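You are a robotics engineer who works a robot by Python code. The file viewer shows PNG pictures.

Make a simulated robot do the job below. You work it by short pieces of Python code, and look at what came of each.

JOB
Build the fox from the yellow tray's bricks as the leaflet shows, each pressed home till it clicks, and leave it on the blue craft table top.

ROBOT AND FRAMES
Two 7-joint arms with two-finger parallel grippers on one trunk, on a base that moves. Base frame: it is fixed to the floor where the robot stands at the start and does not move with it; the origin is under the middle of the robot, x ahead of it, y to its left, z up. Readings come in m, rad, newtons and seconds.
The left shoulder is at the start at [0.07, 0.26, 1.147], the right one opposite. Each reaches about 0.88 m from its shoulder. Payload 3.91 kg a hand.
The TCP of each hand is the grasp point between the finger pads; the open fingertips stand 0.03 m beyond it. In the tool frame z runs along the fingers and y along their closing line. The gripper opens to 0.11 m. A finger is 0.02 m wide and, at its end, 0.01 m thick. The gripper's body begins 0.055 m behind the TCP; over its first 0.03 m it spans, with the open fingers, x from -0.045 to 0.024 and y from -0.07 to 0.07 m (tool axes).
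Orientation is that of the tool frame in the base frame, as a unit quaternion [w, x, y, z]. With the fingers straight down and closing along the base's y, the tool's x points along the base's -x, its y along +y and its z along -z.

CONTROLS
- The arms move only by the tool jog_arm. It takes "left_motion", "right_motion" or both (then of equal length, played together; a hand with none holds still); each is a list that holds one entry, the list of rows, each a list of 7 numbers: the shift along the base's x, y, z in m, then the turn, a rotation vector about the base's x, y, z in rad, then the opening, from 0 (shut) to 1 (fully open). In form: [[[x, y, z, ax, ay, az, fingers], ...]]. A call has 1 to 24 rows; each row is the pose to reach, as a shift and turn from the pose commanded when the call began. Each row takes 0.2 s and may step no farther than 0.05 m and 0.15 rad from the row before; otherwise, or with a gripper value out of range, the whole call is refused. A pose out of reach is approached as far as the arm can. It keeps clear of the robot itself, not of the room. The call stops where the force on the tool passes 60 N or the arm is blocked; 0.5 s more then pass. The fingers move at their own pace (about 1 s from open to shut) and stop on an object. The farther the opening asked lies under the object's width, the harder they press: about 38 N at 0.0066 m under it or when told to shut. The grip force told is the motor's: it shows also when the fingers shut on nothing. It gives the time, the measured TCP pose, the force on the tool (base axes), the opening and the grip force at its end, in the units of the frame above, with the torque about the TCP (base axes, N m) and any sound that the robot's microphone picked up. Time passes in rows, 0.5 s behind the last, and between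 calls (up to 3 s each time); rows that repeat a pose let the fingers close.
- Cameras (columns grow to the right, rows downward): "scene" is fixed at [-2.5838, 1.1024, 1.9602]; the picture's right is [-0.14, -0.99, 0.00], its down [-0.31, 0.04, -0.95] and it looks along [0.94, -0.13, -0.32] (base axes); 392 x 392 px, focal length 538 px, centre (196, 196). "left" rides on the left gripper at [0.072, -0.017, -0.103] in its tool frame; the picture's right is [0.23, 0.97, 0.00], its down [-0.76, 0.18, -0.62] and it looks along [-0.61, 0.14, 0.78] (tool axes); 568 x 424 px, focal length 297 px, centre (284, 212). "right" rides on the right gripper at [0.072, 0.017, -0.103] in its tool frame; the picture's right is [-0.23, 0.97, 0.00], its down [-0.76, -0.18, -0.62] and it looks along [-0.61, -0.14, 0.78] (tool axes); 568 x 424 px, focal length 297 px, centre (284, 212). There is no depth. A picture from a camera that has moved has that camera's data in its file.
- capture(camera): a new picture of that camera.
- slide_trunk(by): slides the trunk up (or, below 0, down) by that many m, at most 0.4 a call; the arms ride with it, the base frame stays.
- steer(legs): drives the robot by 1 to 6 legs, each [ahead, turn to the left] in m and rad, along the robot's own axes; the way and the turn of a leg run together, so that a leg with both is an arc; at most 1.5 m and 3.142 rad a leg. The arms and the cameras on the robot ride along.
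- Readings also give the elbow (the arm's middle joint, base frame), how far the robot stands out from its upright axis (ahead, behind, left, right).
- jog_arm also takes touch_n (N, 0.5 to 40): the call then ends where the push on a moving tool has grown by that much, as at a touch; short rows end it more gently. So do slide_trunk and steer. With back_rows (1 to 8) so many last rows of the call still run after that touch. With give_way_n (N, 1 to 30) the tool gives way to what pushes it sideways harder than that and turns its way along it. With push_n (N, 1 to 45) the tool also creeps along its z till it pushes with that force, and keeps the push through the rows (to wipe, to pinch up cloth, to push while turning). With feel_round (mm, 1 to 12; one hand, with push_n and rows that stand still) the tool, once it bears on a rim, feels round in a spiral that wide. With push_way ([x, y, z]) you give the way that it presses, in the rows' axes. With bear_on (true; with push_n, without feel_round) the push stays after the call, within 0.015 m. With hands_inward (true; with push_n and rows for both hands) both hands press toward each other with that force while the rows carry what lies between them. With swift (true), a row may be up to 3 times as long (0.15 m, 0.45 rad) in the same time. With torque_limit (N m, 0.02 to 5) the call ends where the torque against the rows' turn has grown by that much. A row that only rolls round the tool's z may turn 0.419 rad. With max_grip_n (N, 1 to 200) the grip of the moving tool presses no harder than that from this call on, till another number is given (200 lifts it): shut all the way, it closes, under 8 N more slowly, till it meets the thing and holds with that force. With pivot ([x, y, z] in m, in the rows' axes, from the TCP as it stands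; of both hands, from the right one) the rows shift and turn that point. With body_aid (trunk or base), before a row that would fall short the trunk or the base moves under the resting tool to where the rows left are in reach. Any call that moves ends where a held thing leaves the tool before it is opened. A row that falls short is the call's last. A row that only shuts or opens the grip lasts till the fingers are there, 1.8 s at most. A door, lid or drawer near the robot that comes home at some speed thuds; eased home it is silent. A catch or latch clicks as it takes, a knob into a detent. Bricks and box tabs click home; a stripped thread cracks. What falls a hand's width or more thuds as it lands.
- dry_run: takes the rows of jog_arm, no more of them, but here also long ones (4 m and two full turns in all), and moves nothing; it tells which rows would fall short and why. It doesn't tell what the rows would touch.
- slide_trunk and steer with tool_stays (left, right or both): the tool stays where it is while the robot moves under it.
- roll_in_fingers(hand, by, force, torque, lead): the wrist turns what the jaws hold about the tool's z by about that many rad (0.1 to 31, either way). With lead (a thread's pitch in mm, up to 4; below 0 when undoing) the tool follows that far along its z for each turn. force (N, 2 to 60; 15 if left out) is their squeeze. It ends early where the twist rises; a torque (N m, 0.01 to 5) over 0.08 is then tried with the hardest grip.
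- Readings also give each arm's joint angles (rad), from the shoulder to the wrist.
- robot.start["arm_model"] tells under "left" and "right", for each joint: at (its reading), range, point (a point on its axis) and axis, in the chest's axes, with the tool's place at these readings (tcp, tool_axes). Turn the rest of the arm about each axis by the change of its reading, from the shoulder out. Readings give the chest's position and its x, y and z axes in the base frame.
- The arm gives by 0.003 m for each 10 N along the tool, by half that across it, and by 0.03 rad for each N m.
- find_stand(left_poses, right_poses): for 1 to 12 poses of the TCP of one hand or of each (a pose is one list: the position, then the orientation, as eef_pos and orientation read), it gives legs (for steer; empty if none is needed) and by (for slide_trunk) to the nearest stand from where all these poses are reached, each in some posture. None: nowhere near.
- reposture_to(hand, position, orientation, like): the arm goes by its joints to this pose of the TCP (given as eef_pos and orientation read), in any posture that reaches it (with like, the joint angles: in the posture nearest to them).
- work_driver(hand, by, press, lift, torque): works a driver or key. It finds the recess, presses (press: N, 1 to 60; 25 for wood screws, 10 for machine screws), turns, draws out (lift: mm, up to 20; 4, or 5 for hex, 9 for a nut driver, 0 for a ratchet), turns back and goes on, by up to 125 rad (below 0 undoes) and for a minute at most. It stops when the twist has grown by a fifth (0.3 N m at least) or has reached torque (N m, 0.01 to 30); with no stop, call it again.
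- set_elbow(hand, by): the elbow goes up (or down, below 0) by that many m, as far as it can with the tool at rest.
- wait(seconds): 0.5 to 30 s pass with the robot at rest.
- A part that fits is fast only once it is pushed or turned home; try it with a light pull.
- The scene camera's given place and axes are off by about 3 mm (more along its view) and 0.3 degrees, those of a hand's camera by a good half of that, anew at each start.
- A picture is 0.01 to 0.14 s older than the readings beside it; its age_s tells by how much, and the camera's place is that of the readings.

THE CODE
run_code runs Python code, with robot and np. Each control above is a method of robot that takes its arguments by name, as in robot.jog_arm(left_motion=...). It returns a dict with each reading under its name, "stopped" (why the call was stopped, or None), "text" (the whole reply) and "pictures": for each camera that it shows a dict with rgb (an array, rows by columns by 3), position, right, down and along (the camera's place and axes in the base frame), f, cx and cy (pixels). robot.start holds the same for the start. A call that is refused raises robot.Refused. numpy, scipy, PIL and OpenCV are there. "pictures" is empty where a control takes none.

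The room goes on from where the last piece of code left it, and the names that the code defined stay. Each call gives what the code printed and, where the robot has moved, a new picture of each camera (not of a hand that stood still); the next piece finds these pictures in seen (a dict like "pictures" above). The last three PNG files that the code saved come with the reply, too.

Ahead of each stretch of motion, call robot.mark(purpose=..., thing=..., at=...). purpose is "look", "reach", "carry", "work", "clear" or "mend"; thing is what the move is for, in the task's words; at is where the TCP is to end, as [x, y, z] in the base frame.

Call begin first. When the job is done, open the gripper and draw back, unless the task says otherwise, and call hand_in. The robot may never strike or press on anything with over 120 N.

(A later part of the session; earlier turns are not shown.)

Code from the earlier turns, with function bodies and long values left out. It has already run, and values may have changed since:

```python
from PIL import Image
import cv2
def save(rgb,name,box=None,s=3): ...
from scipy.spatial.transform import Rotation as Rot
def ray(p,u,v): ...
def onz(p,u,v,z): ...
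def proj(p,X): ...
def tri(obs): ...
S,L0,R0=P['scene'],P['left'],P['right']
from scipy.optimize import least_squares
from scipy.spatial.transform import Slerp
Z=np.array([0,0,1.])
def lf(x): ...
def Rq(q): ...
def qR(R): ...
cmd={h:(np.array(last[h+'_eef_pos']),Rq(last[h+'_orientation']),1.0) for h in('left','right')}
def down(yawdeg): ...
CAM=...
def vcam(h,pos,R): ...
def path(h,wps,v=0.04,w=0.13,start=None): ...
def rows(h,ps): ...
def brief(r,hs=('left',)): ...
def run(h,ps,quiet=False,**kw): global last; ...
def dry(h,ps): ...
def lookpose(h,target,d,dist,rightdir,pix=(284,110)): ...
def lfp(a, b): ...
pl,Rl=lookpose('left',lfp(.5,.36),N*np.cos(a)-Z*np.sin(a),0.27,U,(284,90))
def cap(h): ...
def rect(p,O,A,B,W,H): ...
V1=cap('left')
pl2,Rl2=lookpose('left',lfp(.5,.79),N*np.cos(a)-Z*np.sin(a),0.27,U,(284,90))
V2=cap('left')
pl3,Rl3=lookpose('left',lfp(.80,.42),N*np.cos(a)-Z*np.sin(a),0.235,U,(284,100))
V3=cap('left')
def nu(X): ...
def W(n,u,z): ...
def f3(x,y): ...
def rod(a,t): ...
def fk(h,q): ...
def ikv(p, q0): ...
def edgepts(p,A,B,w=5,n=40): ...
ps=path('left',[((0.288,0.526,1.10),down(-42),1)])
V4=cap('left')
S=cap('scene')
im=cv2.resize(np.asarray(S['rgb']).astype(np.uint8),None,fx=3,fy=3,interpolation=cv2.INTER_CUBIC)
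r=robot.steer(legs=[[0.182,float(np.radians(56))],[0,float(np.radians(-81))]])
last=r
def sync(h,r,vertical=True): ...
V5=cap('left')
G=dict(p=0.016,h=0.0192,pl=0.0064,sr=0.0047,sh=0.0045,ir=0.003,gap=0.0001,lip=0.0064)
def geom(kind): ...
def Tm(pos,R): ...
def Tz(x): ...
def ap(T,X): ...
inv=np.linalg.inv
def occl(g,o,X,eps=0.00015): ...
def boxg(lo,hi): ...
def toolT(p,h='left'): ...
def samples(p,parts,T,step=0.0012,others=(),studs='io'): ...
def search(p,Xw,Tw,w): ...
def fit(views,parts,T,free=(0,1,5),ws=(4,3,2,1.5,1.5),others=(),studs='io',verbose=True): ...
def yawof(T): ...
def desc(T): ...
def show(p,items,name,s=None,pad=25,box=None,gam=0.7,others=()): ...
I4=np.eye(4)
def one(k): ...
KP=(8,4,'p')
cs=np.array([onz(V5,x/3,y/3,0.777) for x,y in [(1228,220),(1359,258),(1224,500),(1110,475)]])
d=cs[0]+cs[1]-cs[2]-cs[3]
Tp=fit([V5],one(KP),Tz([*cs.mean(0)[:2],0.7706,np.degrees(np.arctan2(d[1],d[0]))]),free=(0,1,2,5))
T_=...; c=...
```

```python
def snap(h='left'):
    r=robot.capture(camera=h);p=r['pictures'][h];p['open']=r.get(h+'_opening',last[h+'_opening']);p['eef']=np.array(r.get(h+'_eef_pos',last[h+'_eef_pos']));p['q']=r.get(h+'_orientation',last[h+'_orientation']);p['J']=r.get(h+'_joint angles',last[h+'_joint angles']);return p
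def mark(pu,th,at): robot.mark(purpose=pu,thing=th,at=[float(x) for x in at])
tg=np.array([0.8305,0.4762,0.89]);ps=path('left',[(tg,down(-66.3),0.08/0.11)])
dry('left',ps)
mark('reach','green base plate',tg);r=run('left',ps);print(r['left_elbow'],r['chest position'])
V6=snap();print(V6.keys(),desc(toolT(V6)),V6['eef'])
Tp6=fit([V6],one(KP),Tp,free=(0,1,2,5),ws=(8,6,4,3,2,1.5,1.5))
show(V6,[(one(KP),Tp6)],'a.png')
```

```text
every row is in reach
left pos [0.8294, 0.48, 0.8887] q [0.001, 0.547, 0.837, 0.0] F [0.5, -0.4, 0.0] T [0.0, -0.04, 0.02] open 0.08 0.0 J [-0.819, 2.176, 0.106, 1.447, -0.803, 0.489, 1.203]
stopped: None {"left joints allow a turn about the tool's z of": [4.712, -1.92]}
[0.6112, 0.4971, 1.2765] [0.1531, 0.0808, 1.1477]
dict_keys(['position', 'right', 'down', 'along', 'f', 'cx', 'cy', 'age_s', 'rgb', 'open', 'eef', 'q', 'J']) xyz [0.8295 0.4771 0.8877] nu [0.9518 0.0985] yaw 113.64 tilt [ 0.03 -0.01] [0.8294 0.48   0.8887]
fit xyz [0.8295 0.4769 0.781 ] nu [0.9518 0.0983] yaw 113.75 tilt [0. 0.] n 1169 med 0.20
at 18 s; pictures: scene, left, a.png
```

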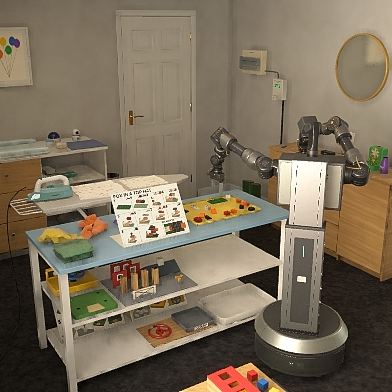

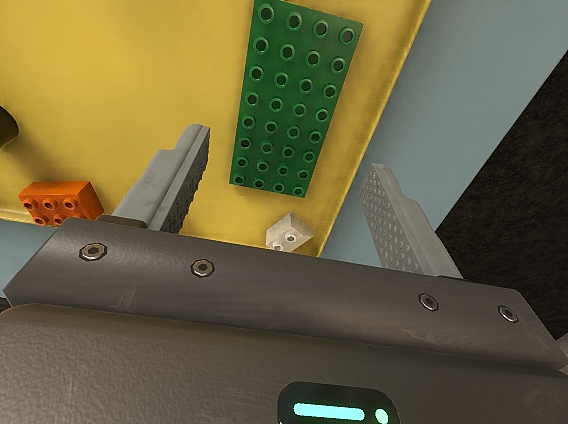

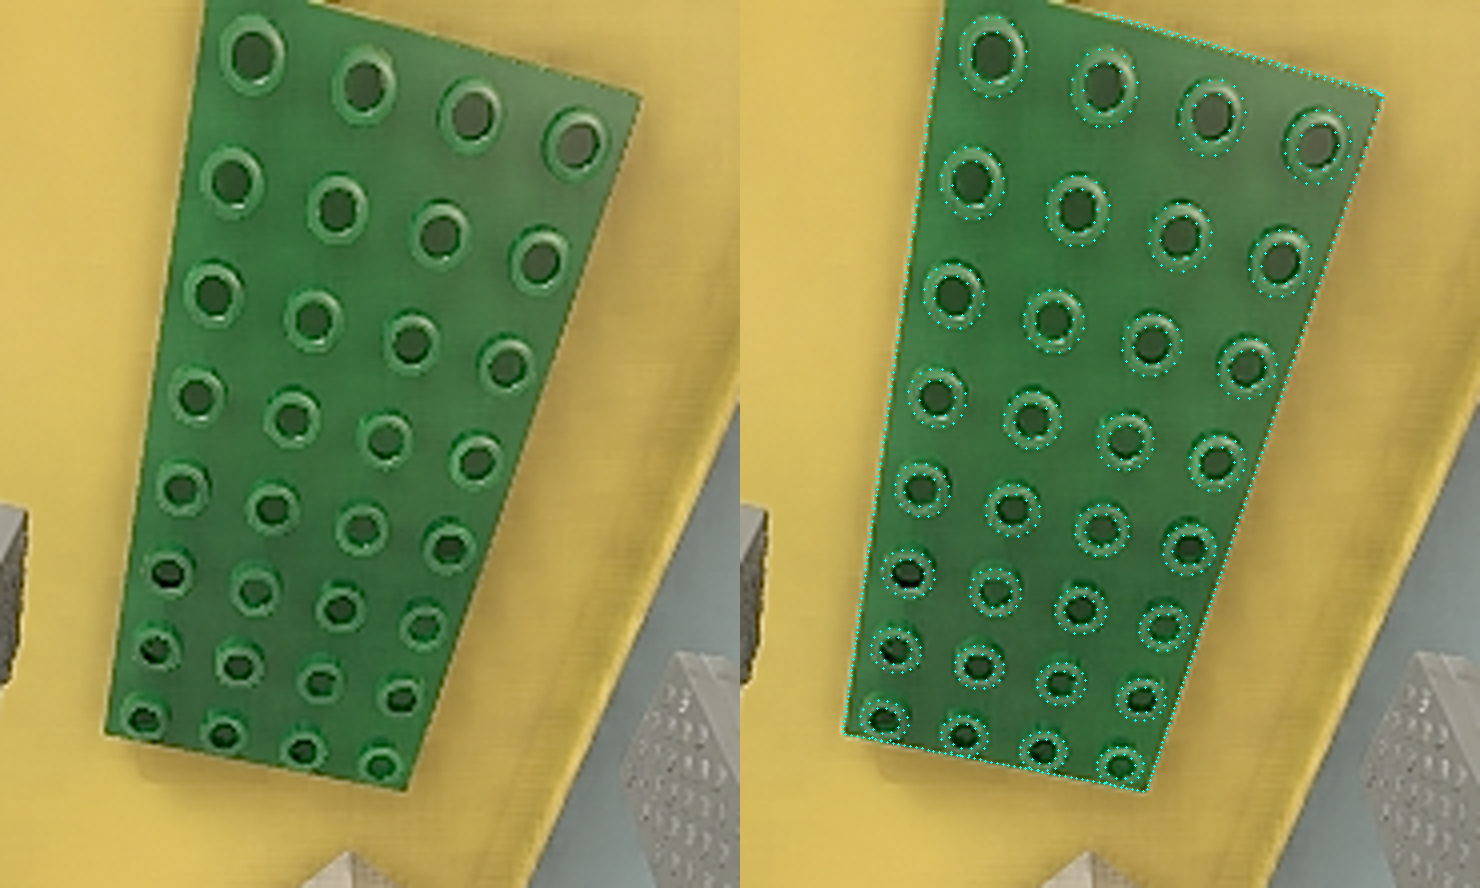

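```python
for v,c,e in [(L0,None,robot.start['left_eef_pos']),(V1,pl,[0.2299, 0.9237, 1.0611]),(V2,pl2,[0.1889, 0.9051, 0.9593]),(V3,pl3,[0.3057, 0.8173, 1.0238]),(V4,[.288,.526,1.1],[0.2888, 0.5253, 1.1004]),(V5,None,[0.6306, 0.4435, 1.0999]),(V6,tg,V6['eef'])]:
    T_=toolT(v);print('cam-eef (tool)',(T_[:3,:3].T@(v['position']-e)*1e3).round(1),'camtool-cmd',None if c is None else ((T_[:3,3]-c)*1e3).round(1),'eef-cmd',None if c is None else ((np.array(e)-c)*1e3).round(1))
for i in range(3):
    r=robot.capture(camera='left');v=r['pictures']['left'];print(v['position'],v['along'],r.get('left_eef_pos'),r.get('chest position'))
print(r['text'])
save(V6['rgb'],'a.png',(160,110,230,180),12);save(V6['rgb'],'b.png',(345,150,415,220),12)
for o in (0.08,0.11):
  for pp in (CAM['left']['p'],np.array([.072,-.017,-.103])):
    vc=dict(position=pp,right=CAM['left']['M'][0],down=CAM['left']['M'][1],along=CAM['left']['M'][2],f=297.1,cx=284,cy=212)
    print(o,proj(vc,[[.01,-o/2,.03],[-.01,-o/2,.03],[.01,o/2,.03],[-.01,o/2,.03]]).round(1).tolist())
fit([V6],one(KP),Tp6,free=range(6));fit([V5],one(KP),Tp,free=range(6))
```

```text
cam-eef (tool) [  74.7  -18.3 -102.6] camtool-cmd None eef-cmd None
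cam-eef (tool) [  73.9  -19.4 -103.1] camtool-cmd [-1.5 -0.1  1.3] eef-cmd [-2.1  1.   0.5]
cam-eef (tool) [  74.2  -18.  -102.6] camtool-cmd [-0.2  1.4  0.3] eef-cmd [-0.5  1.1  0. ]
cam-eef (tool) [  73.2  -18.5 -105. ] camtool-cmd [ 0.9 -1.1  2.6] eef-cmd [ 0.6 -0.6 -0.2]
cam-eef (tool) [  72.9  -17.7 -103.1] camtool-cmd [ 2.6 -1.4  0.9] eef-cmd [ 0.8 -0.7  0.4]
cam-eef (tool) [  72.4  -19.1 -103.2] camtool-cmd None eef-cmd None
cam-eef (tool) [  72.   -19.4 -101.6] camtool-cmd [-1.   0.9 -2.3] eef-cmd [-1.1  3.8 -1.3]
[0.7827 0.5382 0.9903] [ 0.3738 -0.4988 -0.782 ] None None
[0.7827 0.5382 0.9903] [ 0.3738 -0.4988 -0.782 ] None None
[0.7827 0.5382 0.9903] [ 0.3738 -0.4988 -0.782 ] None None
taken
0.08 [[207.9, 132.9], [205.0, 168.9], [366.6, 167.1], [352.1, 198.1]]
0.08 [[205.7, 126.5], [203.0, 163.5], [366.1, 161.6], [351.6, 193.3]]
0.11 [[175.3, 125.8], [175.0, 163.0], [393.7, 172.9], [377.4, 203.1]]
0.11 [[172.7, 119.3], [172.6, 157.4], [393.5, 167.6], [377.1, 198.4]]
fit xyz [0.8296 0.4768 0.7808] nu [0.9518 0.0982] yaw 113.75 tilt [-0.24  0.19] n 1170 med 0.20
fit xyz [0.8316 0.476  0.779 ] nu [0.9534 0.0966] yaw 113.31 tilt [-0.69  0.73] n 1324 med 0.25
at 18 s; pictures: a.png, b.png
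```

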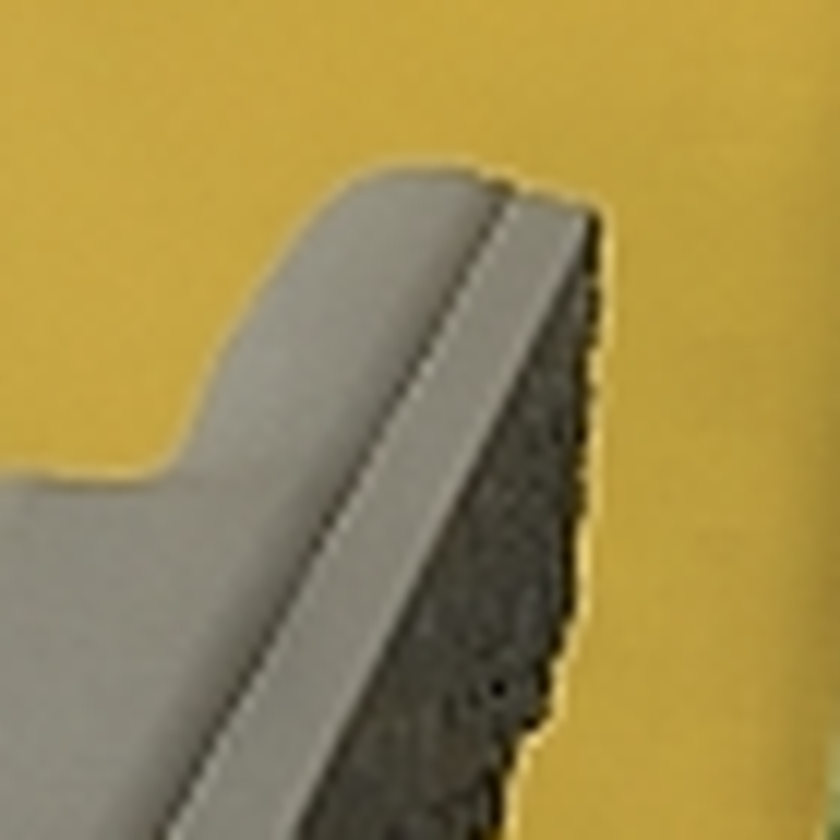

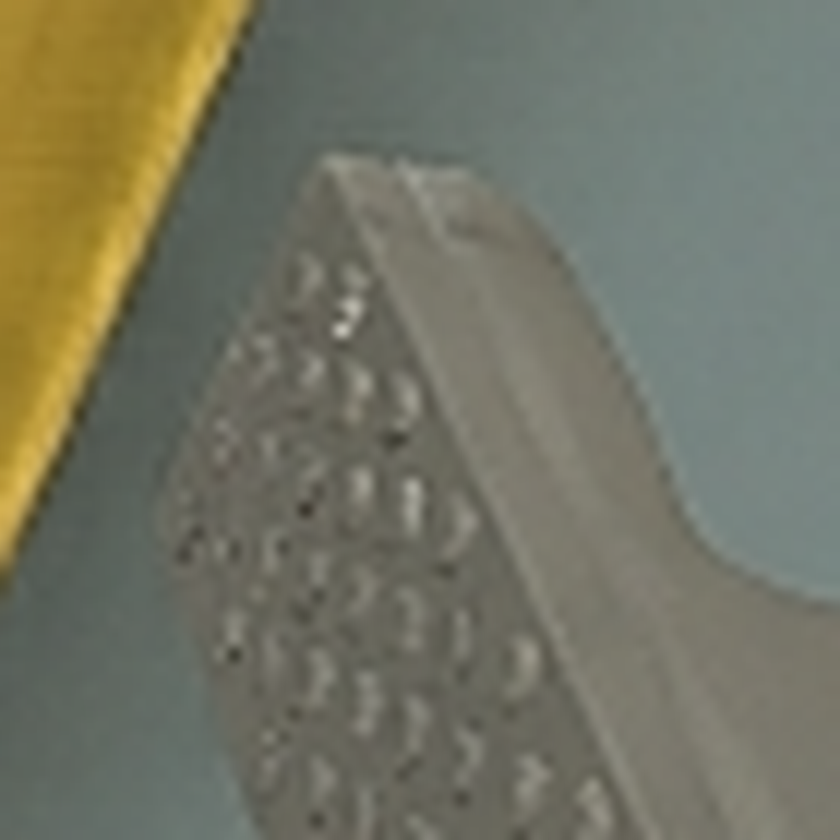

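```python
obs={0.08:[(210.2,127.3),(207,165),(372,162.7),(358,191.5)],0.11:[(177.5,120.3),(176.8,158.5),(400.5,169),(383.3,198)]}
M=CAM['left']['M']
def f(x):
    vc=dict(position=x[:3],right=M[0],down=M[1],along=M[2],f=297.1,cx=284,cy=212)
    return np.concatenate([(proj(vc,[[x[3],-o/2,.03],[-x[3],-o/2,.03],[x[3],o/2,.03],[-x[3],o/2,.03]])-q).ravel() for o,q in obs.items()])
r=least_squares(f,[.072,-.017,-.103,.01]);print(r.x,r.fun.round(1))
CAM['left']['p']=np.array([0.0724,-0.0194,-0.1025])
def snap(h='left'):
    p=robot.capture(camera=h)['pictures'][h];p['open']=last[h+'_opening'];p['pos0']=p['position'].copy()
    R=Rot.from_matrix(np.array([p['right'],p['down'],p['along']]).T@CAM[h]['M']);p['cmd']=cmd[h]
    p['position']=cmd[h][0]+R.apply(CAM[h]['p'])
    print('snap: eef-cmd',((last[h+'_eef_pos']-cmd[h][0])*1e3).round(1),'cam',((p['pos0']-p['position'])*1e3).round(1),'rot err deg',np.degrees((R*cmd[h][1].inv()).as_rotvec()).round(2))
    return p
V6=snap();Tp6=fit([V6],one(KP),Tp6,free=(0,1,2,5),ws=(8,6,4,3,2,1.5,1.5))
tg=np.array([*Tp6[:2,3],Tp6[2,3]+0.03+0.018])
mark('reach','green base plate',tg-[0,0,.0165]);r=run('left',path('left',[(tg,down(yawof(Tp6)-180),None,0.025)]))
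V7=snap();Tp7=fit([V7],one(KP),Tp6,free=(0,1,2,5),ws=(6,4,3,2,1.5,1.5));fit([V7],one(KP),Tp7,free=range(6))
show(V7,[(one(KP),Tp7)],'a.png',pad=40)
```

```text
[ 0.0708 -0.0195 -0.1013  0.0097] [ 0.4  0.1  0.5 -1.5  0.3  0.1 -0.4  2.2 -0.3 -0.2 -0.  -1.2 -0.6 -0.2  0.1  0.9]
snap: eef-cmd [-1.1  3.8 -1.3] cam [-0.9  3.4 -2.2] rot err deg [-0.01 -0.03 -0.06]
fit xyz [0.8304 0.4735 0.7832] nu [0.9512 0.0948] yaw 113.75 tilt [0. 0.] n 1169 med 0.20
left pos [0.8292, 0.474, 0.832] q [0.001, 0.546, 0.838, 0.0] F [0.7, 0.1, -0.2] T [0.01, -0.02, 0.01] open 0.08 0.0 J [-0.993, 2.164, 0.173, 1.419, -0.703, 0.428, 1.243]
stopped: None {"left joints allow a turn about the tool's z of": [4.712, -1.92]}
snap: eef-cmd [-1.2  0.5  0.8] cam [ 0.5  0.8 -0.4] rot err deg [-0.01 -0.2  -0.06]
fit xyz [0.8275 0.4753 0.7944] nu [0.9493 0.0977] yaw 112.09 tilt [0. 0.] n 1110 med 0.10
fit xyz [0.828  0.4737 0.7941] nu [0.9491 0.096 ] yaw 112.59 tilt [-2.44  8.06] n 968 med 0.05
at 19 s; pictures: scene, left, a.png
```

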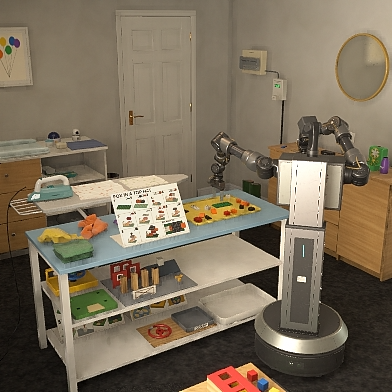

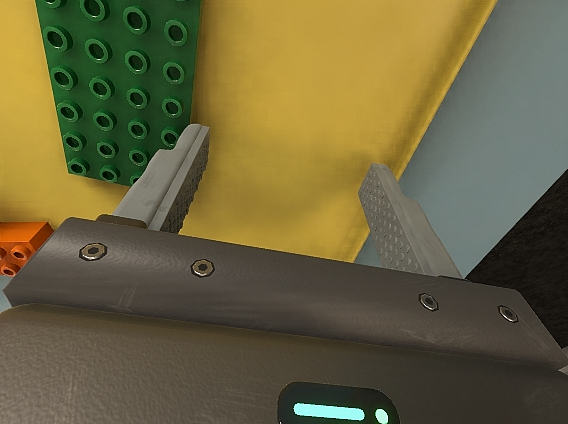

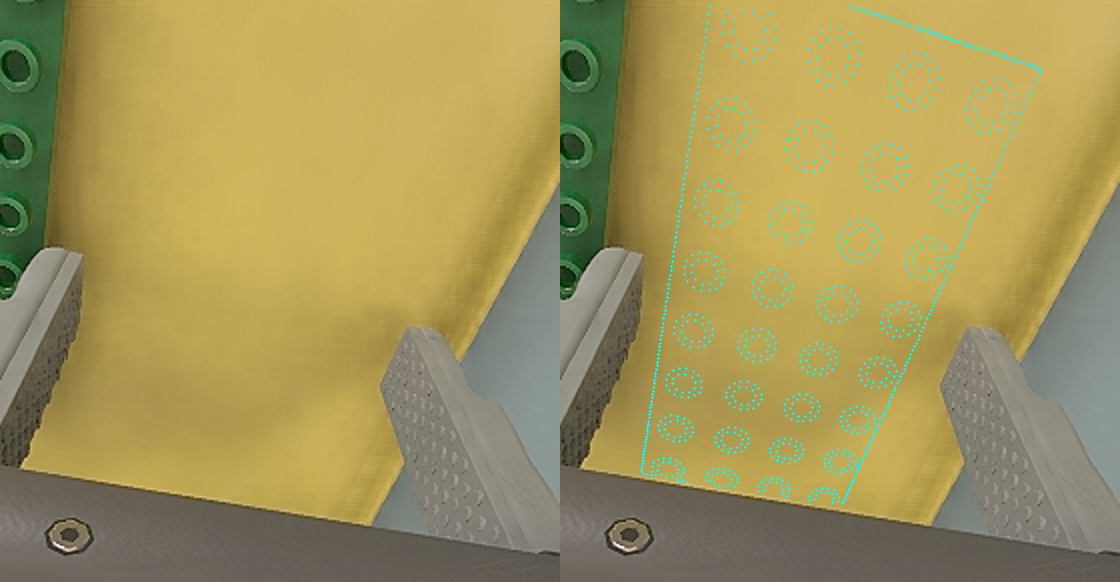

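```python
print(last['text'])
V7=snap();S2=cap('scene');save(S2['rgb'],'b.png',(170,180,290,240),10)
zz=0.7832+G['pl']+G['sh']
a=onz(V7,78.5,168,zz);b=onz(V7,56,38,zz);print(np.linalg.norm(a-b));ex=(b-a)/np.linalg.norm(b-a);ey=np.cross(ex,Z)
c=a+ex*.056+ey*.024
Tp7=fit([V7],one(KP),Tz([c[0],c[1],.7832,np.degrees(np.arctan2(ex[1],ex[0]))]),free=(0,1,2,5),ws=(6,4,3,2,1.5,1.5));fit([V7],one(KP),Tp7,free=range(6))
K23=(3,2,'b');K22=(2,2,'b')
def init2(p,a,b,z,s=1):
    A=onz(p,a[0]/s,a[1]/s,z);B=onz(p,b[0]/s,b[1]/s,z);return (A+B)/2,np.degrees(np.arctan2(*(B-A)[1::-1])),np.linalg.norm(B-A)
c,y,l=init2(V5,(810,518),(873,520),0.805,3);To23=fit([V5],one(K23),Tz([c[0],c[1],.781,y]))
show(V7,[(one(KP),Tp7),(one(K23),To23)],'a.png',box=(0,0,260,300))
```

```text
time: 19.1
left_eef_pos: [0.8292, 0.474, 0.832]
left_orientation: [0.001, 0.546, 0.838, 0.0]
left_ft_force: [0.7, 0.1, -0.2]
left_wrist_torque: [0.01, -0.02, 0.01]
left_opening: 0.08
left_gripper_force: 0.0
left_joint angles: [-0.993, 2.164, 0.173, 1.419, -0.703, 0.428, 1.243]
left_elbow: [0.6277, 0.4941, 1.2408]
right_eef_pos: [0.6638, -0.0546, 1.0376]
right_orientation: [0.0, 0.207, 0.978, 0.001]
right_ft_force: [-0.6, -0.1, -0.2]
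right_wrist_torque: [0.0, 0.02, 0.04]
right_opening: 0.1099
right_gripper_force: 0.0
right_joint angles: [2.257, -0.321, -2.215, 1.288, -0.859, 0.85, -3.005]
right_elbow: [0.4309, -0.1718, 1.3566]
left joints allow a turn about the tool's z of: [4.712, -1.92]
trunk travel left (down, up): [-0.658, 0.282]
robot x, y, heading: [0.1552, 0.0801, -0.416]
stands out: [0.569, 0.284, 0.691, 0.332]
chest position: [0.1534, 0.0809, 1.1477]
chest axes: [[0.9146, -0.4044, -0.0002], [0.4044, 0.9146, -0.0004], [0.0004, 0.0003, 1.0]]
snap: eef-cmd [-1.2  0.5  0.8] cam [ 0.5  0.8 -0.4] rot err deg [-0.01 -0.2  -0.06]
0.06318746508151106
fit xyz [0.7454 0.4592 0.7813] nu [0.8678 0.1163] yaw 110.97 tilt [0. 0.] n 642 med 0.18
fit xyz [0.7454 0.4592 0.7813] nu [0.8677 0.1163] yaw 110.99 tilt [-0.1   0.08] n 642 med 0.17
fit xyz [0.726  0.3067 0.781 ] nu [ 0.788  -0.0151] yaw 38.28 tilt [0. 0.] n 357 med 0.29
at 19 s; pictures: b.png, a.png
```

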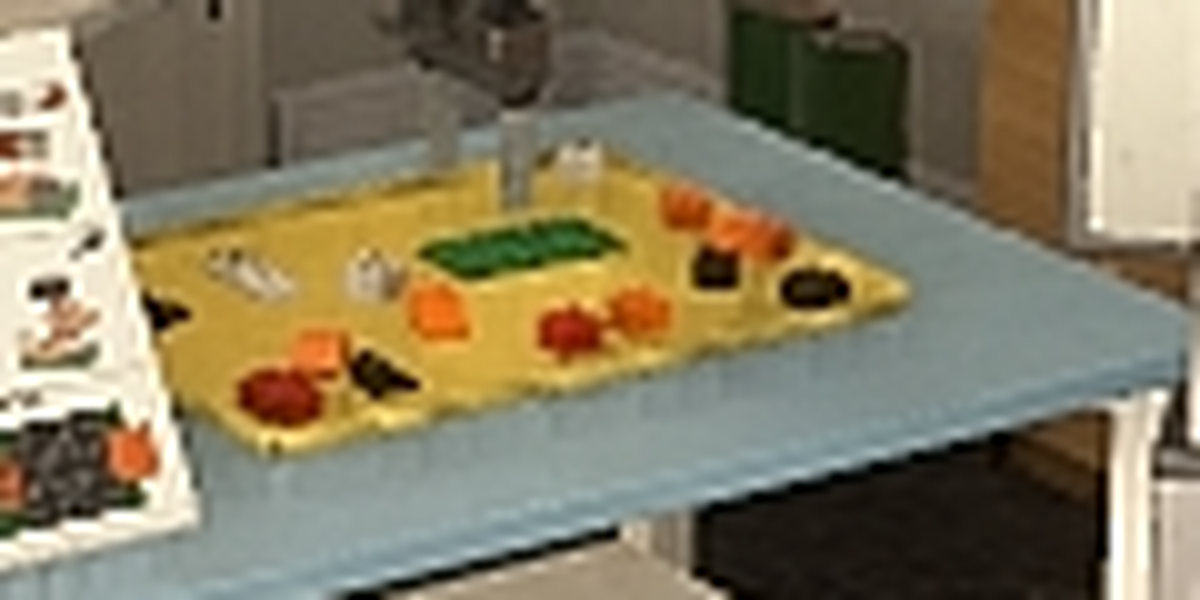

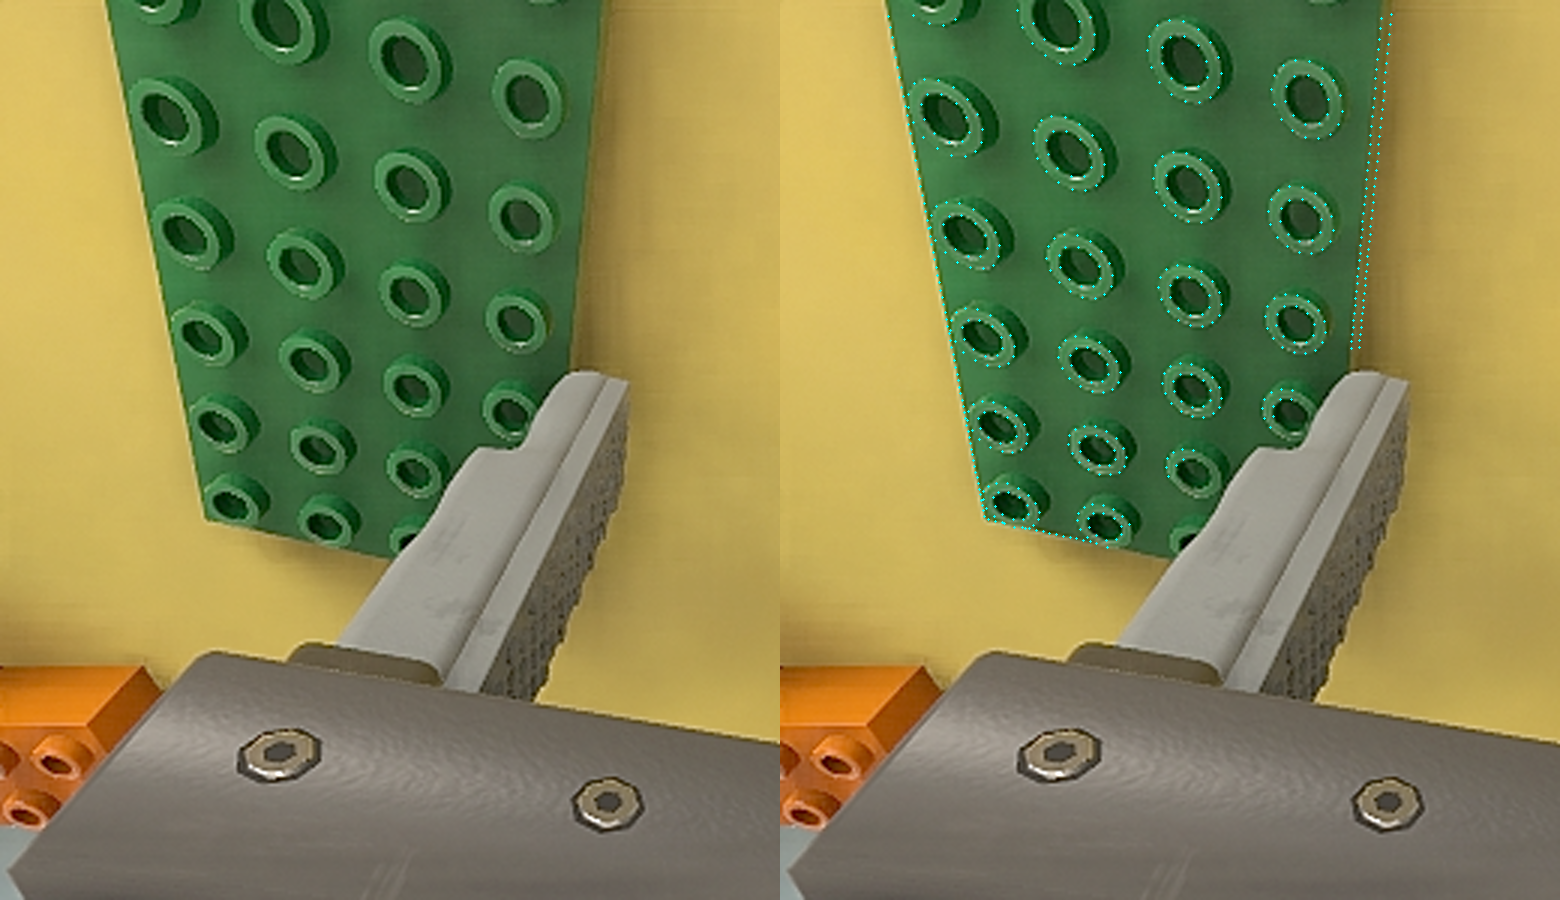

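```python
tg=np.array([*Tp7[:2,3],0.828]);Rg=down(yawof(Tp7)-180)
mark('reach','green base plate',tg-[0,0,.0155])
r=run('left',path('left',[((cmd['left'][0]+tg)/2+[0,0,.012],Rg,None,0.025),(tg,Rg,None,0.025)]))
V8=snap();Tp8=fit([V8],one(KP),Tp7,free=(0,1,2,5),ws=(6,4,3,2,1.5,1.5));fit([V8],one(KP),Tp8,free=range(6))
show(V8,[(one(KP),Tp8)],'a.png',pad=40)
```

```text
left pos [0.7442, 0.4604, 0.8305] q [0.001, 0.565, 0.825, 0.001] F [-0.3, 0.9, 0.2] T [-0.01, -0.02, -0.01] open 0.08 0.0 J [-0.737, 2.026, 0.056, 1.794, -0.791, 0.176, 1.272]
stopped: None {"left joints allow a turn about the tool's z of": [4.538, -1.745]}
snap: eef-cmd [-1.2  1.2  2.5] cam [0.4 1.1 1.9] rot err deg [-0.04 -0.25  0.08]
fit xyz [0.7461 0.4586 0.7792] nu [0.8682 0.1155] yaw 110.89 tilt [0. 0.] n 1169 med 0.20
fit xyz [0.7462 0.4586 0.7791] nu [0.8682 0.1154] yaw 110.88 tilt [-0.2   0.12] n 1169 med 0.20
at 20 s; pictures: scene, left, a.png
```

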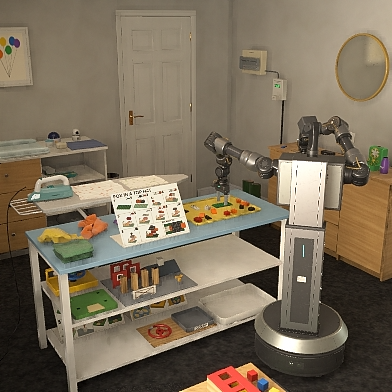

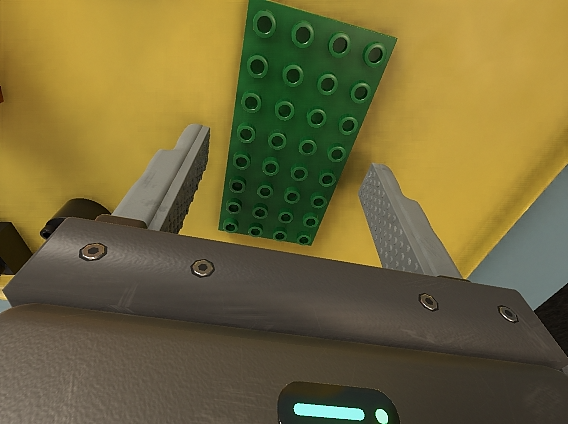

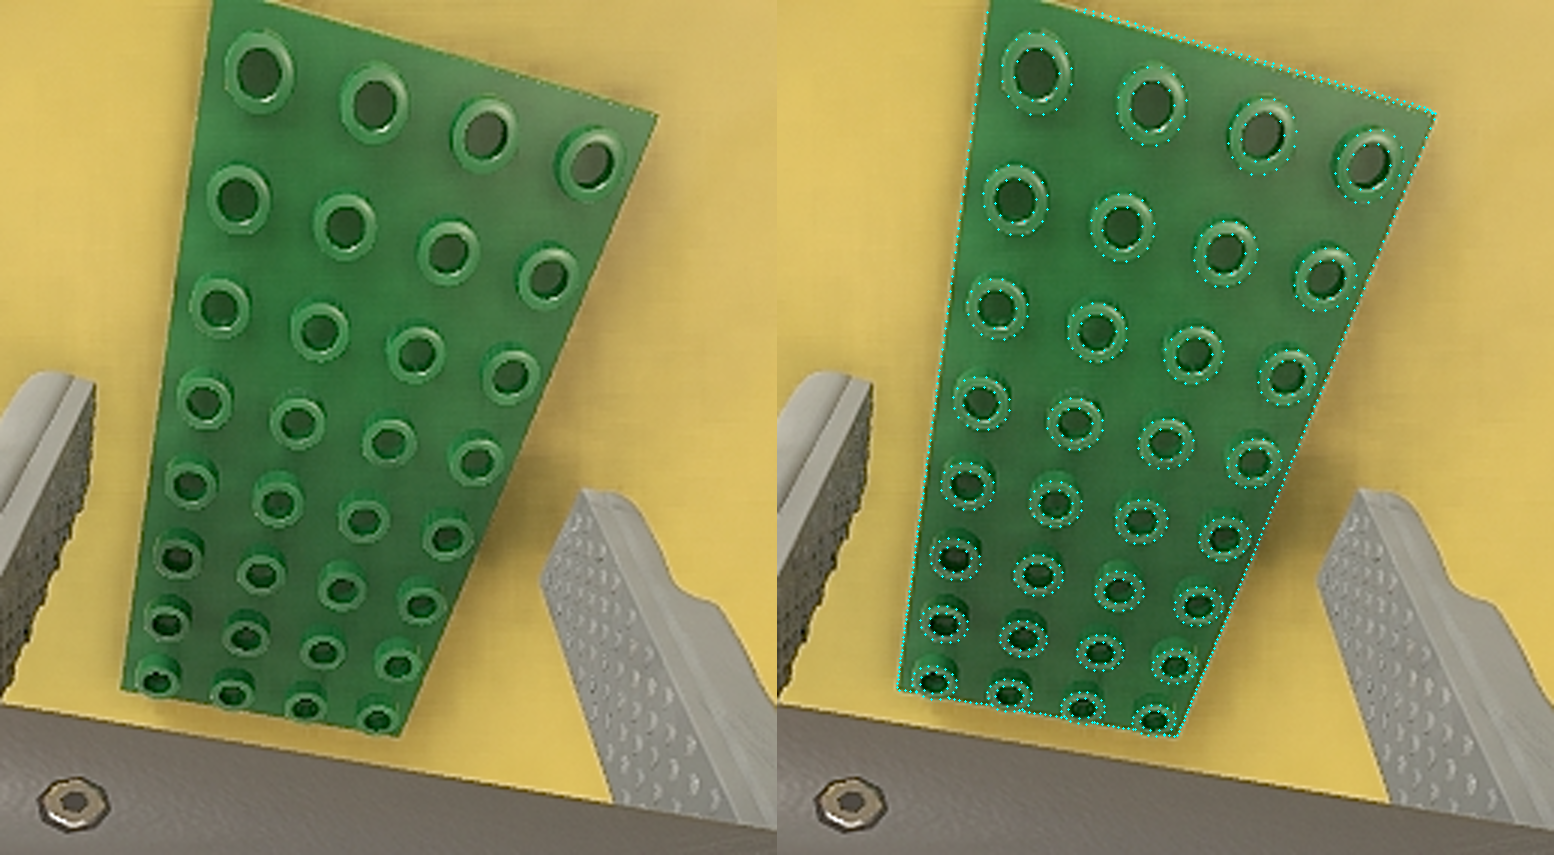

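```python
def snap(h='left'):
    global ACT,OFF,ROFF
    p=robot.capture(camera=h)['pictures'][h];p['open']=last[h+'_opening'];ACT=toolT(p)
    OFF=ACT[:3,3]-cmd[h][0];ROFF=Rot.from_matrix(ACT[:3,:3])*cmd[h][1].inv()
    print('snap: tool',ACT[:3,3].round(4),'act-cmd',(OFF*1e3).round(1),'rot err deg',np.degrees(ROFF.as_rotvec()).round(2))
    return p
def C(pos,R=None): return (np.array(pos)-OFF,None if R is None else ROFF.inv()*R)
V8=snap();Tp8=fit([V8],one(KP),Tp8,free=(0,1,2,5),ws=(6,4,3,2,1.5,1.5))
tg=Tp8[:3,3]+[0,0,.0312];p_,R_=C(tg,down(yawof(Tp8)-180))
mark('reach','green base plate',tg)
r=run('left',path('left',[(p_,R_,None,0.005)]),touch_n=4)
V=snap()
if not r['stopped']:
    r=run('left',path('left',[(None,None,0.45)]));V9=snap()
    Tp9=fit([V9],one(KP),Tp8,free=range(6),ws=(6,4,3,2,1.5,1.5));print(inv(ACT)@Tp9)
    show(V9,[(one(KP),Tp9)],'a.png',pad=40)
for z in (0.778,0.79): print(z,[nu(onz(V5,x/3,y/3,z))[:2].round(3).tolist() for x,y in [(422,668),(1238,803),(218,5),(296,475),(600,510),(1150,618),(567,440)]])
```

```text
snap: tool [0.7459 0.4603 0.8299] act-cmd [0.4 1.1 1.9] rot err deg [-0.04 -0.25  0.08]
fit xyz [0.7466 0.4598 0.7811] nu [0.869  0.1164] yaw 110.89 tilt [0. 0.] n 1169 med 0.21
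left pos [0.745, 0.4598, 0.8139] q [-0.002, 0.567, 0.824, 0.001] F [0.1, -0.4, 0.3] T [0.02, -0.02, 0.0] open 0.08 0.4 J [-0.81, 2.03, 0.082, 1.775, -0.756, 0.166, 1.271]
stopped: stopped in row 4 (left hand): the force on the tool changed by as much as was asked; the commanded pose now lies on the row's line, as far along as the tool got {"left joints allow a turn about the tool's z of": [4.538, -1.745], 'stopped in row 4 (left hand)': "the force on the tool changed by as much as was asked; the commanded pose now lies on the row's line, as far along as the tool got"}
snap: tool [0.7453 0.4601 0.8134] act-cmd [ 0.3  0.3 -0.5] rot err deg [-0.09 -0.1   0.02]
0.778 [[0.558, -0.196], [1.12, -0.193], [0.502, 0.141], [0.501, -0.07], [0.66, -0.054], [0.986, -0.054], [0.641, -0.016]]
0.79 [[0.564, -0.184], [1.109, -0.182], [0.509, 0.143], [0.508, -0.062], [0.663, -0.047], [0.979, -0.046], [0.644, -0.009]]
at 22 s; pictures: scene, left
```

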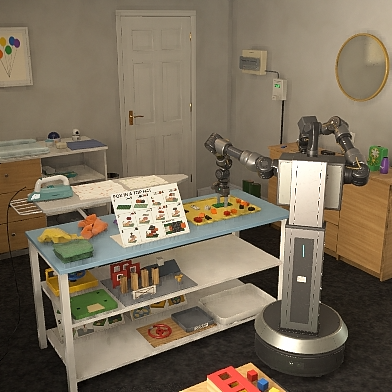

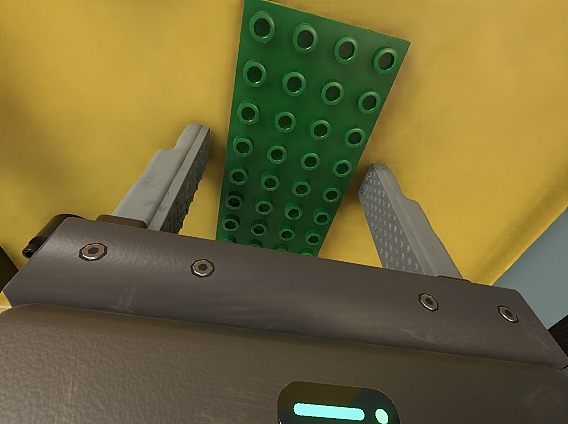

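```python
r=run('left',path('left',[(None,None,0.45)]));V9=snap()
Tp9=fit([V9],one(KP),Tp8,free=range(6),ws=(6,4,3,2,1.5,1.5));print(inv(ACT)@Tp9)
show(V9,[(one(KP),Tp9)],'a.png',pad=40)
site=W(0.77,-0.118,0.83)
p0=cmd['left'][0];sl=Slerp([0,1],Rot.concatenate([cmd['left'][1],down(-156)]))
def arc(p1,R1,g=None,top=0.88,v=0.03,gdelay=0.0,h='left',yawdir=None):
    p0,R0_,g0=cmd[h];p1=np.array(p1,float);g=g0 if g is None else g
    t=np.linspace(0,1,400)[:,None];d=p1-p0;dh=np.r_[d[:2],0]
    # lift, rounded corner, traverse, rounded corner, descend
    from scipy.interpolate import BSpline
    A=np.r_[p0[:2],max(top,p0[2])];B=np.r_[p1[:2],max(top,p1[2])];L=np.linalg.norm(dh);k=min(.33,.05/max(L,1e-6))
    cp=np.array([p0,(p0+A)/2,A,A+dh*k,B-dh*k,B,(B+p1)/2,p1]);kn=np.r_[0,0,np.linspace(0,1,7),1,1]
    X=BSpline(kn,cp,2)(t[:,0]);s=np.r_[0,np.cumsum(np.linalg.norm(np.diff(X,axis=0),axis=1))]
    rv=(R1*R0_.inv()).as_rotvec()
    if yawdir is not None and rv[2]*yawdir<0: rv=rv*(1-2*np.pi/np.linalg.norm(rv))
    s0=(A[2]-p0[2])*.7;s1=s[-1]-(B[2]-p1[2])*.5;fr=np.clip((s-s0)/(s1-s0),0,1)
    c=np.r_[0,np.cumsum(np.maximum(np.diff(s)/v,np.diff(fr)*np.linalg.norm(rv)/0.14))];n=int(np.ceil(c[-1]));out=[]
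    for x in np.linspace(0,c[-1],n+1)[1:]:
        f_=np.interp(x,c,fr);out.append((np.array([np.interp(x,c,X[:,i]) for i in range(3)]),Rot.from_rotvec(rv*f_)*R0_,g if f_>gdelay else g0))
    return out
ps=arc(site,down(-156),top=0.885);print(len(ps),np.array([nu(p) for p,_,_ in ps]));dry('left',ps)
```

```text
left pos [0.7451, 0.4587, 0.8134] q [-0.002, 0.567, 0.824, 0.001] F [0.6, -0.2, 1.6] T [-0.04, -0.05, 0.0] open 0.0627 37.9 J [-0.812, 2.032, 0.084, 1.777, -0.756, 0.164, 1.274]
stopped: None {'left_mean force': [-0.08, -0.11, 1.17], 'right_mean force': [-0.26, 0.07, 0.18], "left joints allow a turn about the tool's z of": [4.538, -1.745]}
snap: tool [0.7466 0.4585 0.8152] act-cmd [ 1.6 -1.3  1.3] rot err deg [-0.09 -0.23 -0.11]
fit xyz [0.7466 0.4595 0.7825] nu [0.869  0.1161] yaw 110.81 tilt [-0.25  0.16] n 981 med 0.20
[[ 1.     -0.0019  0.0035  0.0009]
 [-0.0019 -1.     -0.0038  0.0004]
 [ 0.0035  0.0038 -1.      0.0328]
 [ 0.      0.      0.      1.    ]]
14 [[ 0.8676  0.117   0.8426]
 [ 0.8675  0.1168  0.8705]
 [ 0.8604  0.0996  0.8847]
 [ 0.8506  0.076   0.885 ]
 [ 0.8408  0.0524  0.885 ]
 [ 0.831   0.0289  0.885 ]
 [ 0.8212  0.0053  0.885 ]
 [ 0.8114 -0.0183  0.885 ]
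 [ 0.8016 -0.0419  0.885 ]
 [ 0.7918 -0.0654  0.885 ]
 [ 0.782  -0.089   0.885 ]
 [ 0.7724 -0.1121  0.8816]
 [ 0.77   -0.118   0.8586]
 [ 0.77   -0.118   0.83  ]]
every row is in reach
at 23 s; pictures: scene, left, a.png
```

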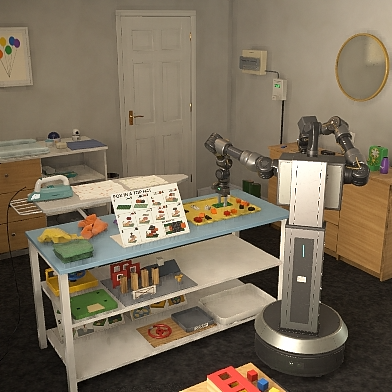

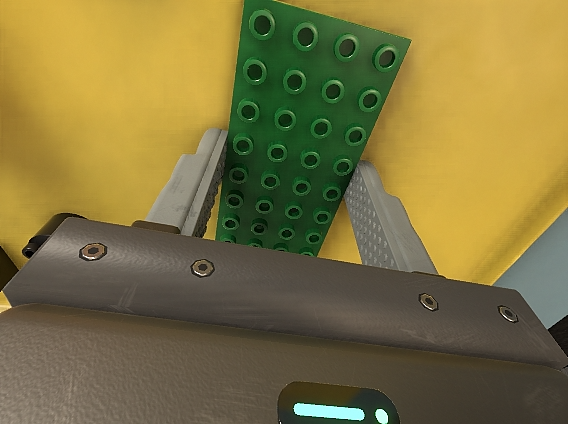

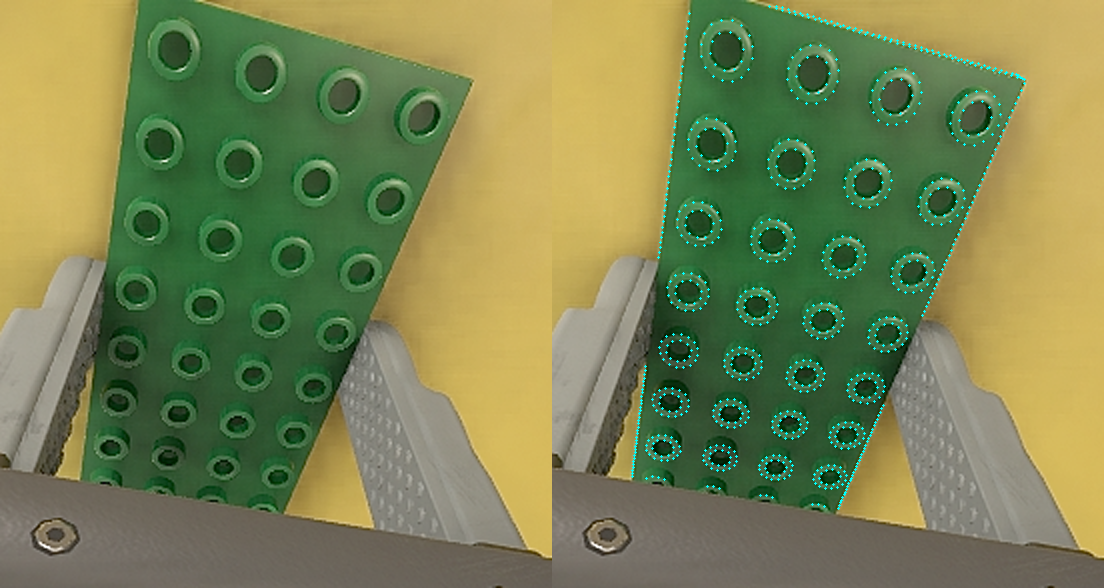

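```python
Hp=inv(ACT)@Tp9
mark('carry','green base plate',W(.77,-.118,.81))
r=run('left',ps);V10=snap();print(r['left_elbow'])
Tp10=fit([V10],one(KP),ACT@Hp,free=range(6),ws=(6,4,3,2,1.5,1.5));print(inv(ACT)@Tp10)
if not r['stopped'] and r['left_opening']>0.06:
    p_,R_=C(W(.77,-.118,.80),down(-156))
    r=run('left',path('left',[(p_+[0,0,.016],R_,None,0.005),(p_,R_,None,0.002)]),touch_n=3);V11=snap()
    Tp11=fit([V11],one(KP),ACT@Hp,free=range(6),ws=(6,4,3,2,1.5,1.5))
```

```text
left pos [0.7515, 0.2067, 0.8294] q [0.001, 0.978, 0.208, 0.0] F [0.2, -0.1, 0.1] T [-0.02, -0.03, 0.02] open 0.0627 37.6 J [-1.124, 2.515, 0.524, 1.869, -0.742, 0.141, 0.374]
stopped: None {"left joints allow a turn about the tool's z of": [3.316, -2.618]}
snap: tool [0.7531 0.2035 0.828 ] act-cmd [ 1.6 -1.9 -2. ] rot err deg [-0.18 -0.19 -0.14]
[0.6736, 0.3615, 1.2604]
fit xyz [0.7541 0.2033 0.7951] nu [ 0.7716 -0.121 ] yaw 23.96 tilt [-0.    0.45] n 980 med 0.21
[[ 1.     -0.0019  0.0049  0.0008]
 [-0.0019 -1.     -0.0031  0.0004]
 [ 0.0049  0.0031 -1.      0.0328]
 [ 0.      0.      0.      1.    ]]
left pos [0.7503, 0.2066, 0.8095] q [0.0, 0.978, 0.208, 0.0] F [0.3, -0.5, -0.3] T [0.03, -0.05, -0.01] open 0.0627 37.7 J [-1.159, 2.538, 0.494, 1.855, -0.693, 0.12, 0.382]
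stopped: stopped in row 9 (left hand): the force on the tool changed by as much as was asked; the commanded pose now lies on the row's line, as far along as the tool got {"left joints allow a turn about the tool's z of": [3.316, -2.618], 'stopped in row 9 (left hand)': "the force on the tool changed by as much as was asked; the commanded pose now lies on the row's line, as far along as the tool got"}
snap: tool [0.7506 0.2033 0.8105] act-cmd [ 0.3 -3.3  1. ] rot err deg [-0.2  -0.28 -0.26]
fit xyz [0.7516 0.2033 0.7777] nu [ 0.7693 -0.12  ] yaw 23.99 tilt [0.11 0.3 ] n 981 med 0.22
at 28 s; pictures: scene, left
```

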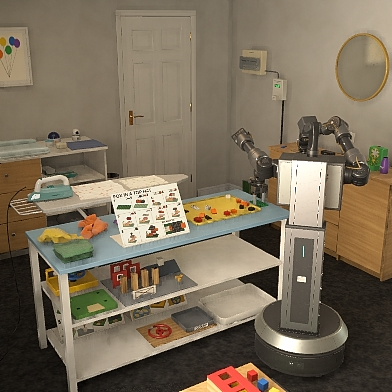

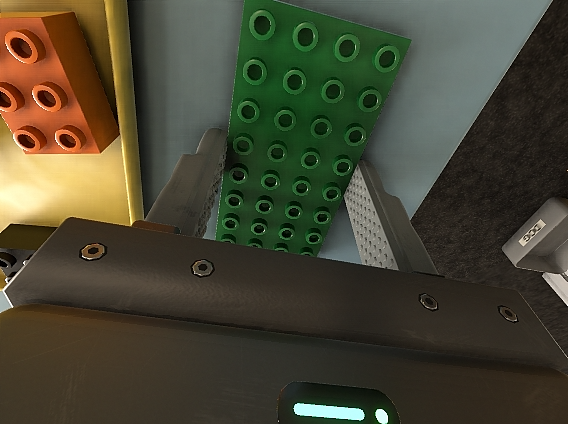

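```python
p0=cmd['left'][0];mark('clear','green base plate',p0+[0,0,.11])
r=run('left',path('left',[(None,None,0.076/.11),(p0+[0,0,.02],None,None,.02),(p0+[0,0,.11],None,0.06/.11,.03)]))
V12=snap();Tp12=fit([V12],one(KP),Tz([*Tp11[:3,3],24]),free=(0,1,2,5),ws=(6,4,3,2,1.5,1.5))
for v in (V10,V11,V12):
    T_=fit([v],one(K23),To23,ws=(10,8,6,4,3,2));T_=fit([v],one(K23),T_,free=(0,1,2,5))
    if v is V11: show(v,[(one(K23),T_)],'a.png',pad=50);To11=T_
To23=T_
save(V12['rgb'],'b.png',(0,0,568,300),3)
```

```text
left pos [0.7488, 0.2083, 0.9201] q [0.0, 0.978, 0.208, 0.0] F [0.3, -0.4, 0.1] T [0.02, 0.03, -0.03] open 0.0604 0.1 J [-0.908, 2.485, 0.567, 1.941, -0.883, 0.291, 0.389]
stopped: None {"left joints allow a turn about the tool's z of": [3.316, -2.618]}
snap: tool [0.7485 0.2059 0.9217] act-cmd [-1.8 -0.7  2.2] rot err deg [-0.24 -0.11 -0.2 ]
fit xyz [0.7493 0.2056 0.7779] nu [ 0.7682 -0.1169] yaw 24.03 tilt [0. 0.] n 1113 med 0.19
fit xyz [0.7257 0.3038 0.781 ] nu [ 0.7865 -0.0177] yaw 37.81 tilt [0. 0.] n 363 med 0.30
fit xyz [0.7253 0.3041 0.7803] nu [ 0.7863 -0.0173] yaw 37.87 tilt [0. 0.] n 363 med 0.23
fit xyz [0.7251 0.3037 0.781 ] nu [ 0.7859 -0.0175] yaw 37.96 tilt [0. 0.] n 293 med 0.29
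fit xyz [0.7253 0.3036 0.7813] nu [ 0.7861 -0.0177] yaw 37.86 tilt [0. 0.] n 293 med 0.27
fit xyz [0.7237 0.3059 0.781 ] nu [ 0.7856 -0.0149] yaw 37.91 tilt [0. 0.] n 305 med 0.20
fit xyz [0.7234 0.3061 0.7801] nu [ 0.7854 -0.0146] yaw 37.91 tilt [0. 0.] n 306 med 0.18
at 30 s; pictures: scene, left, a.png, b.png
```

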